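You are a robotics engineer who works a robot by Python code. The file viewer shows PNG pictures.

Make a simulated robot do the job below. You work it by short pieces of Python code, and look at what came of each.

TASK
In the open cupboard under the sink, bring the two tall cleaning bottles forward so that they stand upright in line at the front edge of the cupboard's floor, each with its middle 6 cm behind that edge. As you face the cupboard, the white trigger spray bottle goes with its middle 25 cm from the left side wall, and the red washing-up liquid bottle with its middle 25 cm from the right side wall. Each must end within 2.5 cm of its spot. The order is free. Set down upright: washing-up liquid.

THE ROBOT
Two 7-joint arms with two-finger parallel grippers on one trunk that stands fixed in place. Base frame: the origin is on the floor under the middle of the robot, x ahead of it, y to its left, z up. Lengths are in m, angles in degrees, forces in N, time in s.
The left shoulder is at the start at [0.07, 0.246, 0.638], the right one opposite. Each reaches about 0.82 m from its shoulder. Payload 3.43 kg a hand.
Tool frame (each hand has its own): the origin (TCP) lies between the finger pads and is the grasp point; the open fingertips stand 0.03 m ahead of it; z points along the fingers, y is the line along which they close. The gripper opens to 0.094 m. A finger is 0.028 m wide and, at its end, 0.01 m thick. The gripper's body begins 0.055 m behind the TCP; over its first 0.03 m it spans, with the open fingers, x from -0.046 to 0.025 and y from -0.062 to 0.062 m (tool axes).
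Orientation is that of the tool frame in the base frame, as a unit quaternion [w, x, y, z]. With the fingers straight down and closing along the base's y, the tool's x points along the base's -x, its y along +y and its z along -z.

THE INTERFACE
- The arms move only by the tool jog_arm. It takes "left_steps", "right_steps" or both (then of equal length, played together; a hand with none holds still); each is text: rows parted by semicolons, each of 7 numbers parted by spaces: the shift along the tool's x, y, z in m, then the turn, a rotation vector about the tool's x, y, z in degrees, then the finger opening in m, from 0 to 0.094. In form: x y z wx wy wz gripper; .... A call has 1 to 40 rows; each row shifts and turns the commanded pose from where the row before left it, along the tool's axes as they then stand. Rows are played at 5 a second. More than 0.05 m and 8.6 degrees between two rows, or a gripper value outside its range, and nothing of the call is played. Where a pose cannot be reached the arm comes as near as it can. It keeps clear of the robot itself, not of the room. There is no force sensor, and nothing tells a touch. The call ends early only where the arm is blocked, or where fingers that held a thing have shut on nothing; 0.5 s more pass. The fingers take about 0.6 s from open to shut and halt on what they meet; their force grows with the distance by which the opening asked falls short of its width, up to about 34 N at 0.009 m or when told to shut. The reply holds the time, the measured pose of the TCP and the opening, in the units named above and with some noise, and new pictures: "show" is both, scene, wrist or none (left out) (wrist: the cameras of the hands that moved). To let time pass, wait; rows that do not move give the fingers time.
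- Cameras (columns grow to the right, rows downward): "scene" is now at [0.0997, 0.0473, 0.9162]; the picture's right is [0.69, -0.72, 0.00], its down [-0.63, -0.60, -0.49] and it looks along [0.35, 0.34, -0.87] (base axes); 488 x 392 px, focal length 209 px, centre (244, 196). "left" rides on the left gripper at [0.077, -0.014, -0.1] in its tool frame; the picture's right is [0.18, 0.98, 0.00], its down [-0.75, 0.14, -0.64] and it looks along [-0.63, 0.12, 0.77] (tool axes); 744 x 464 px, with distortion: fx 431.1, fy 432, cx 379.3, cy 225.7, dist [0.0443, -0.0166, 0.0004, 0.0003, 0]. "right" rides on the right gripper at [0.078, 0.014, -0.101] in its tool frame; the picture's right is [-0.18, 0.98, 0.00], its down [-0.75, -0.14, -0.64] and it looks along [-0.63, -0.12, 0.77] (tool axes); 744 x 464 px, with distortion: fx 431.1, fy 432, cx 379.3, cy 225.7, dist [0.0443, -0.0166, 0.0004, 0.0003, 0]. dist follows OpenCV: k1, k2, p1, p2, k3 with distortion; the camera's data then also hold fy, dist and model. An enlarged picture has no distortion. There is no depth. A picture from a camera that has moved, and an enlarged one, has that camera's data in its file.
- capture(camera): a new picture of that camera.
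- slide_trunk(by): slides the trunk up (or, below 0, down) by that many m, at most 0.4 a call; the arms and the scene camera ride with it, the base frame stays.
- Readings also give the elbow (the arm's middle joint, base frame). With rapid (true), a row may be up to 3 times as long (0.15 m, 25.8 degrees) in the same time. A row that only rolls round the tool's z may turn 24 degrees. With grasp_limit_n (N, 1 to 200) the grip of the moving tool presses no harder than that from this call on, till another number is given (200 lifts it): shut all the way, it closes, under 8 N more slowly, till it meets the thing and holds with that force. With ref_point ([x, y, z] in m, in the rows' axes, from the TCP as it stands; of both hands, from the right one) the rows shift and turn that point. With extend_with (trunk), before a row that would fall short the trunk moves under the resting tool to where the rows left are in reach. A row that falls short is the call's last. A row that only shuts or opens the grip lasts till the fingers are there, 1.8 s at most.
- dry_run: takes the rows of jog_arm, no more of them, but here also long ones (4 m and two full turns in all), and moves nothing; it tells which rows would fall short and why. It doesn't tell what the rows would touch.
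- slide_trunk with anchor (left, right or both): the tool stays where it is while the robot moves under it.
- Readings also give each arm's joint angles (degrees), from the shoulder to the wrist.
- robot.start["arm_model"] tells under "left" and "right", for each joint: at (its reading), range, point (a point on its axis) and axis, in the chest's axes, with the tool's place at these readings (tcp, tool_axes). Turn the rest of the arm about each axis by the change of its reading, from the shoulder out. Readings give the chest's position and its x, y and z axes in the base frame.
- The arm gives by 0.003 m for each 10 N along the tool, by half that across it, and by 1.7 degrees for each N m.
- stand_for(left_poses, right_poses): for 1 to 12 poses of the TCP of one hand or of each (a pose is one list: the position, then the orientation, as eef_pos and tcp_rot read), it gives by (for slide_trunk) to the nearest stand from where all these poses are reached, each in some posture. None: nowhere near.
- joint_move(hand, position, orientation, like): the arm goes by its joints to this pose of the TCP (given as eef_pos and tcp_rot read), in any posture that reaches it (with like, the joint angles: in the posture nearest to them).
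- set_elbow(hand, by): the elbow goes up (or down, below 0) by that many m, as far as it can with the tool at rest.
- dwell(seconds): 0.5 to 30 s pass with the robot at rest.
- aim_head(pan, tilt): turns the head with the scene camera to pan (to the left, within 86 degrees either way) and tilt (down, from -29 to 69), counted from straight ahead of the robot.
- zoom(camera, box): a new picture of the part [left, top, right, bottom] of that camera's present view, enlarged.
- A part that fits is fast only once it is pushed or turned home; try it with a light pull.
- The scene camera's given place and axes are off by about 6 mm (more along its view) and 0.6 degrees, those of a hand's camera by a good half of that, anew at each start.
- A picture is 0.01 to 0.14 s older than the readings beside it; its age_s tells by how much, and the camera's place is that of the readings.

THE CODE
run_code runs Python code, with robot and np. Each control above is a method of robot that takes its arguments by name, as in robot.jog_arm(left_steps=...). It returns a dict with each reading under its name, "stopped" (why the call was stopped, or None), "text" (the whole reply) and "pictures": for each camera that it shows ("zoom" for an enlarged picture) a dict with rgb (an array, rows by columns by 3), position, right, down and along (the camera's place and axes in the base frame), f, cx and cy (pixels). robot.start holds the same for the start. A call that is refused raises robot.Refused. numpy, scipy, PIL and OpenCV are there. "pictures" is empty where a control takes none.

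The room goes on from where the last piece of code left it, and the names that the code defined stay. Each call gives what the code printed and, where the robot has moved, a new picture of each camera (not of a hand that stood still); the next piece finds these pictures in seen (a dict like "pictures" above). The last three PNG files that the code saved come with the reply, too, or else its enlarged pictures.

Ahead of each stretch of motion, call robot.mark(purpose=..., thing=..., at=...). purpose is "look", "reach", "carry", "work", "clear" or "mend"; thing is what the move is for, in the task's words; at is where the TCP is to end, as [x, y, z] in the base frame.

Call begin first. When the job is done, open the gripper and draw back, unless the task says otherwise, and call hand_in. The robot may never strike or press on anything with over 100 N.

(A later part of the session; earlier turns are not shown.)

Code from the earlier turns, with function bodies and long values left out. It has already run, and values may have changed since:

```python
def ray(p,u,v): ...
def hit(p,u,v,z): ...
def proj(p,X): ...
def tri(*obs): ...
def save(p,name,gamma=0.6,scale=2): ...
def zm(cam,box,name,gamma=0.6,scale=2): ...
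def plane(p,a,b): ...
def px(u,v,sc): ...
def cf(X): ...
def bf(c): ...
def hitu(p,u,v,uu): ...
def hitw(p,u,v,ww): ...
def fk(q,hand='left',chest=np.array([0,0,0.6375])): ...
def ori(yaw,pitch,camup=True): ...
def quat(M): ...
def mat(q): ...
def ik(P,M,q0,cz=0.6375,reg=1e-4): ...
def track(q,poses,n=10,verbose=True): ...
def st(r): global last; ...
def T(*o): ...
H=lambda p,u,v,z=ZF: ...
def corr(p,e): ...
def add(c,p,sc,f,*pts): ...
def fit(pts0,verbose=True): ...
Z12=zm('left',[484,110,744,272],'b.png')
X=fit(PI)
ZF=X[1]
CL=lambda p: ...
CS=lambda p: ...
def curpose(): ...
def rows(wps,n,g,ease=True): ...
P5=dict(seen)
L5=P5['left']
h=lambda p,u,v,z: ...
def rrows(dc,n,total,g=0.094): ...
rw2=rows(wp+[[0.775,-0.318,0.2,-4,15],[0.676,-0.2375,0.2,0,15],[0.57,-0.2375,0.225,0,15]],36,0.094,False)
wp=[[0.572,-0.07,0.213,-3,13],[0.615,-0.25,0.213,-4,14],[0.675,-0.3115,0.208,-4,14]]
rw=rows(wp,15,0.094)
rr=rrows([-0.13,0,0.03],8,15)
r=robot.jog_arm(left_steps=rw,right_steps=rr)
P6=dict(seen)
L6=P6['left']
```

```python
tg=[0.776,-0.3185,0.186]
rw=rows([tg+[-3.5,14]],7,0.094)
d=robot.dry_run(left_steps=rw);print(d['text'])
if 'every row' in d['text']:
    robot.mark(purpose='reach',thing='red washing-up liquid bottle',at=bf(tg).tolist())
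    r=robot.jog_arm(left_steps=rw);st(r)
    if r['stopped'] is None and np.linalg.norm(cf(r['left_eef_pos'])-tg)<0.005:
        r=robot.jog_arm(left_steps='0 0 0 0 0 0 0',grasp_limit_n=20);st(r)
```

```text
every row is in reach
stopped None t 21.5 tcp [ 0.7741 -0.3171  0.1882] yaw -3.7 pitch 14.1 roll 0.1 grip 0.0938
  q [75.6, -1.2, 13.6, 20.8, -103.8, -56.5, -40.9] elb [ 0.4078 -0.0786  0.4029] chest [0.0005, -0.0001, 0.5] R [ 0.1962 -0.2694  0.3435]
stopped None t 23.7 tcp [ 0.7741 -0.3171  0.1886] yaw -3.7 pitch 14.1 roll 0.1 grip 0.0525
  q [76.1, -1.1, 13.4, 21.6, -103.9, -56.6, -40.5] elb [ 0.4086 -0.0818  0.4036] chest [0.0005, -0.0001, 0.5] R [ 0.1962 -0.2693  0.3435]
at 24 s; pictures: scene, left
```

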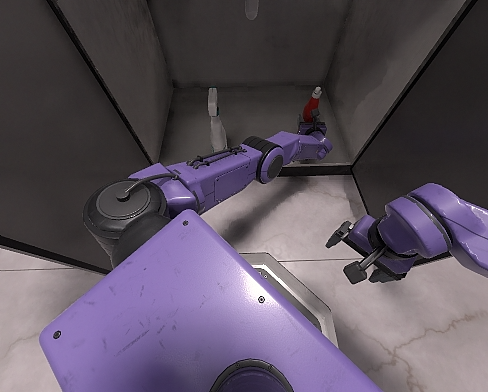

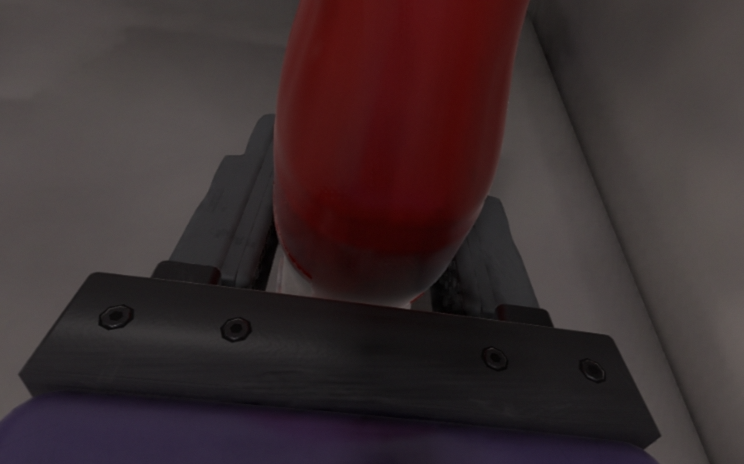

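```python
P7=dict(seen)
tg=[0.674,-0.2375,0.1885]
rw=rows([[0.770,-0.314,0.212,-3.6,14.1],[0.724,-0.277,0.22,-2,14.1],[0.676,-0.239,0.21,0,14.1],tg+[0,14.1]],15,0)
d=robot.dry_run(left_steps=rw);print(d['text'])
if 'every row' in d['text']:
    robot.mark(purpose='carry',thing='red washing-up liquid bottle',at=bf(tg).tolist())
    r=robot.jog_arm(left_steps=rw);st(r)
```

```text
every row is in reach
stopped None t 27.0 tcp [ 0.6761 -0.2382  0.1899] yaw 0.0 pitch 14.3 roll 0.3 grip 0.0525
  q [101.5, 0.4, 10.9, 78.9, -103.8, -81.9, -1.7] elb [ 0.4259 -0.0836  0.5279] chest [-0.0, 0.0007, 0.498] R [ 0.1963 -0.2693  0.3434]
at 27 s; pictures: scene, left
```

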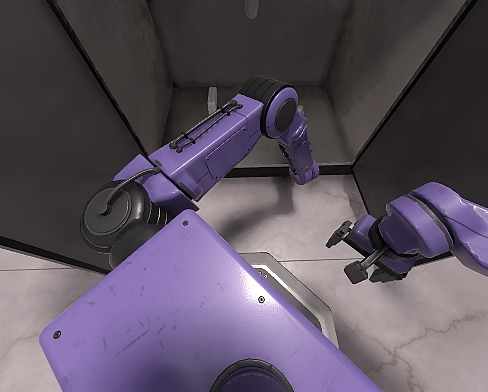

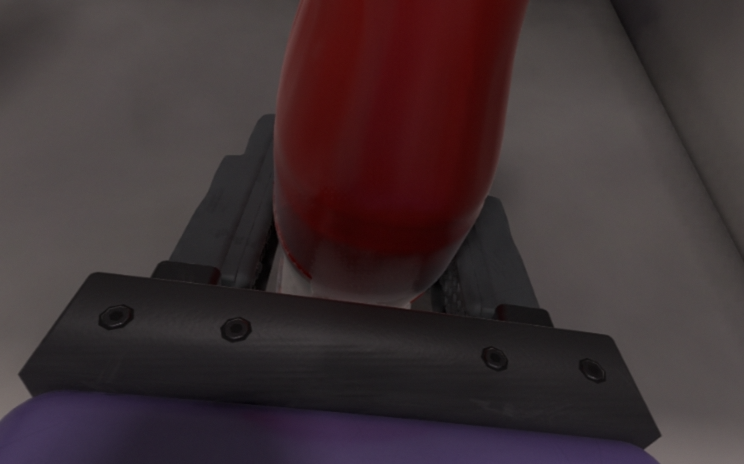

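```python
tg=[0.555,-0.238,0.235]
rw='0 0 0 0 0 0 0.094; '+rows([tg+[0,14]],7,0.094)
d=robot.dry_run(left_steps=rw);print(d['text'])
if 'every row' in d['text']:
    robot.mark(purpose='clear',thing='red washing-up liquid bottle',at=bf(tg).tolist())
    r=robot.jog_arm(left_steps=rw);st(r)
```

```text
every row is in reach
stopped None t 29.3 tcp [ 0.5539 -0.2373  0.2322] yaw -0.2 pitch 13.7 roll -0.2 grip 0.0941
  q [113.5, -8.0, 18.5, 100.2, -88.1, -97.9, 10.6] elb [ 0.3822 -0.1021  0.5853] chest [-0.0001, 0.0006, 0.4977] R [ 0.1962 -0.2693  0.3435]
at 29 s; pictures: scene, left
```

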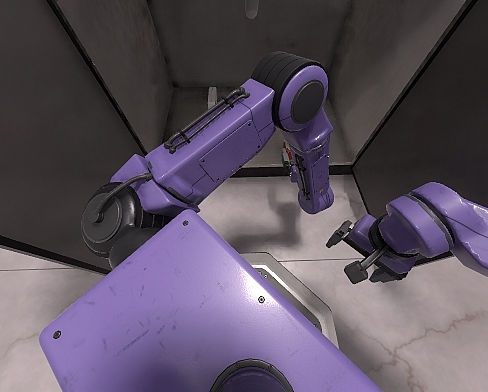

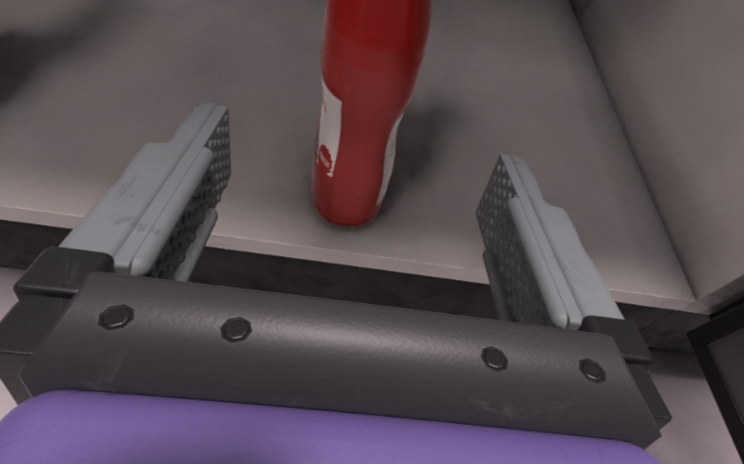

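```python
L8=seen['left'];S8=seen['scene']
e=h(L8,345,251,ZF);c=h(L8,697,301,ZF);b=h(L8,347,226,ZF+.004)
print('edge',e,'corner',c,'red near end',b,'label corner',h(L8,341,101,.2077))
print('red: behind edge',b[0]+0.041-e[0],'from right wall',b[1]-c[1])
print('white: behind edge',0.6271+0.053-0.6206,'from left wall',X[4]+0.0014-0.0434)
Z15=zm('scene',[160,70,260,150],'a.png')
print('white head expected at',2*proj(CS(Z15),bf([0.643,0.045,0.38])),2*proj(CS(Z15),bf([0.707,0.045,0.38])))
```

```text
edge [ 0.6213 -0.2416  0.1063] corner [ 0.6212 -0.4868  0.1063] red near end [ 0.638  -0.2408  0.1103] label corner [ 0.638  -0.2262  0.2077]
red: behind edge 0.05775215888644469 from right wall 0.2460586760780886
white: behind edge 0.0595 from left wall 0.2523683723143143
white head expected at [488.3239 320.7394] [497.8608 187.2012]
at 29 s; pictures: a.png
```

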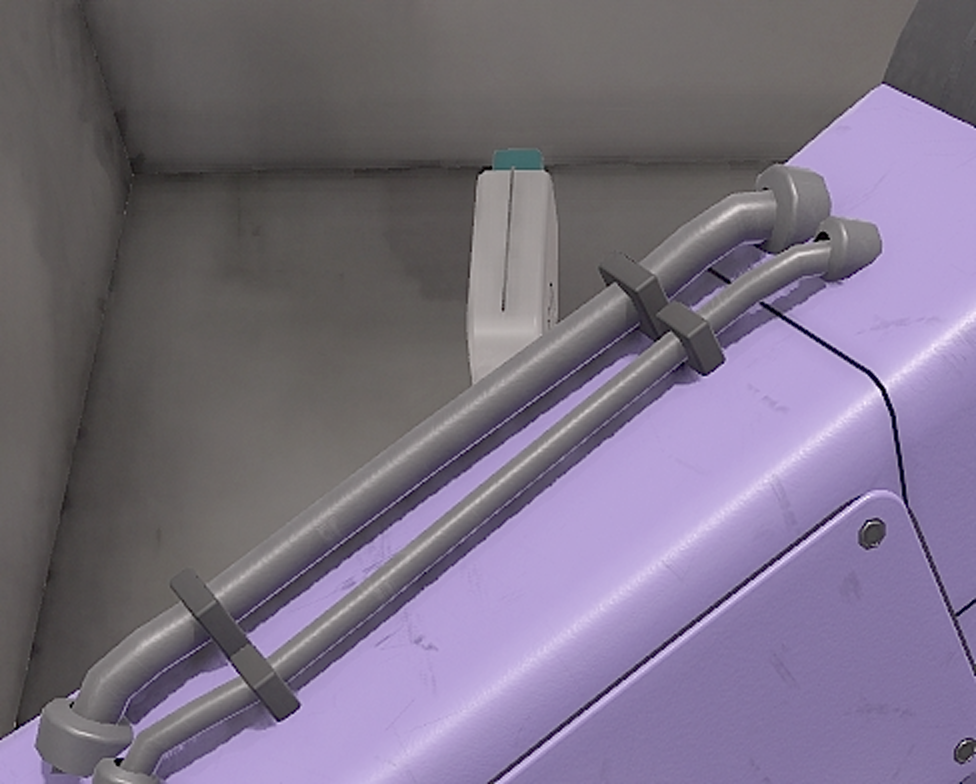

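Request:
hand_in()

```text
Handed in.
```

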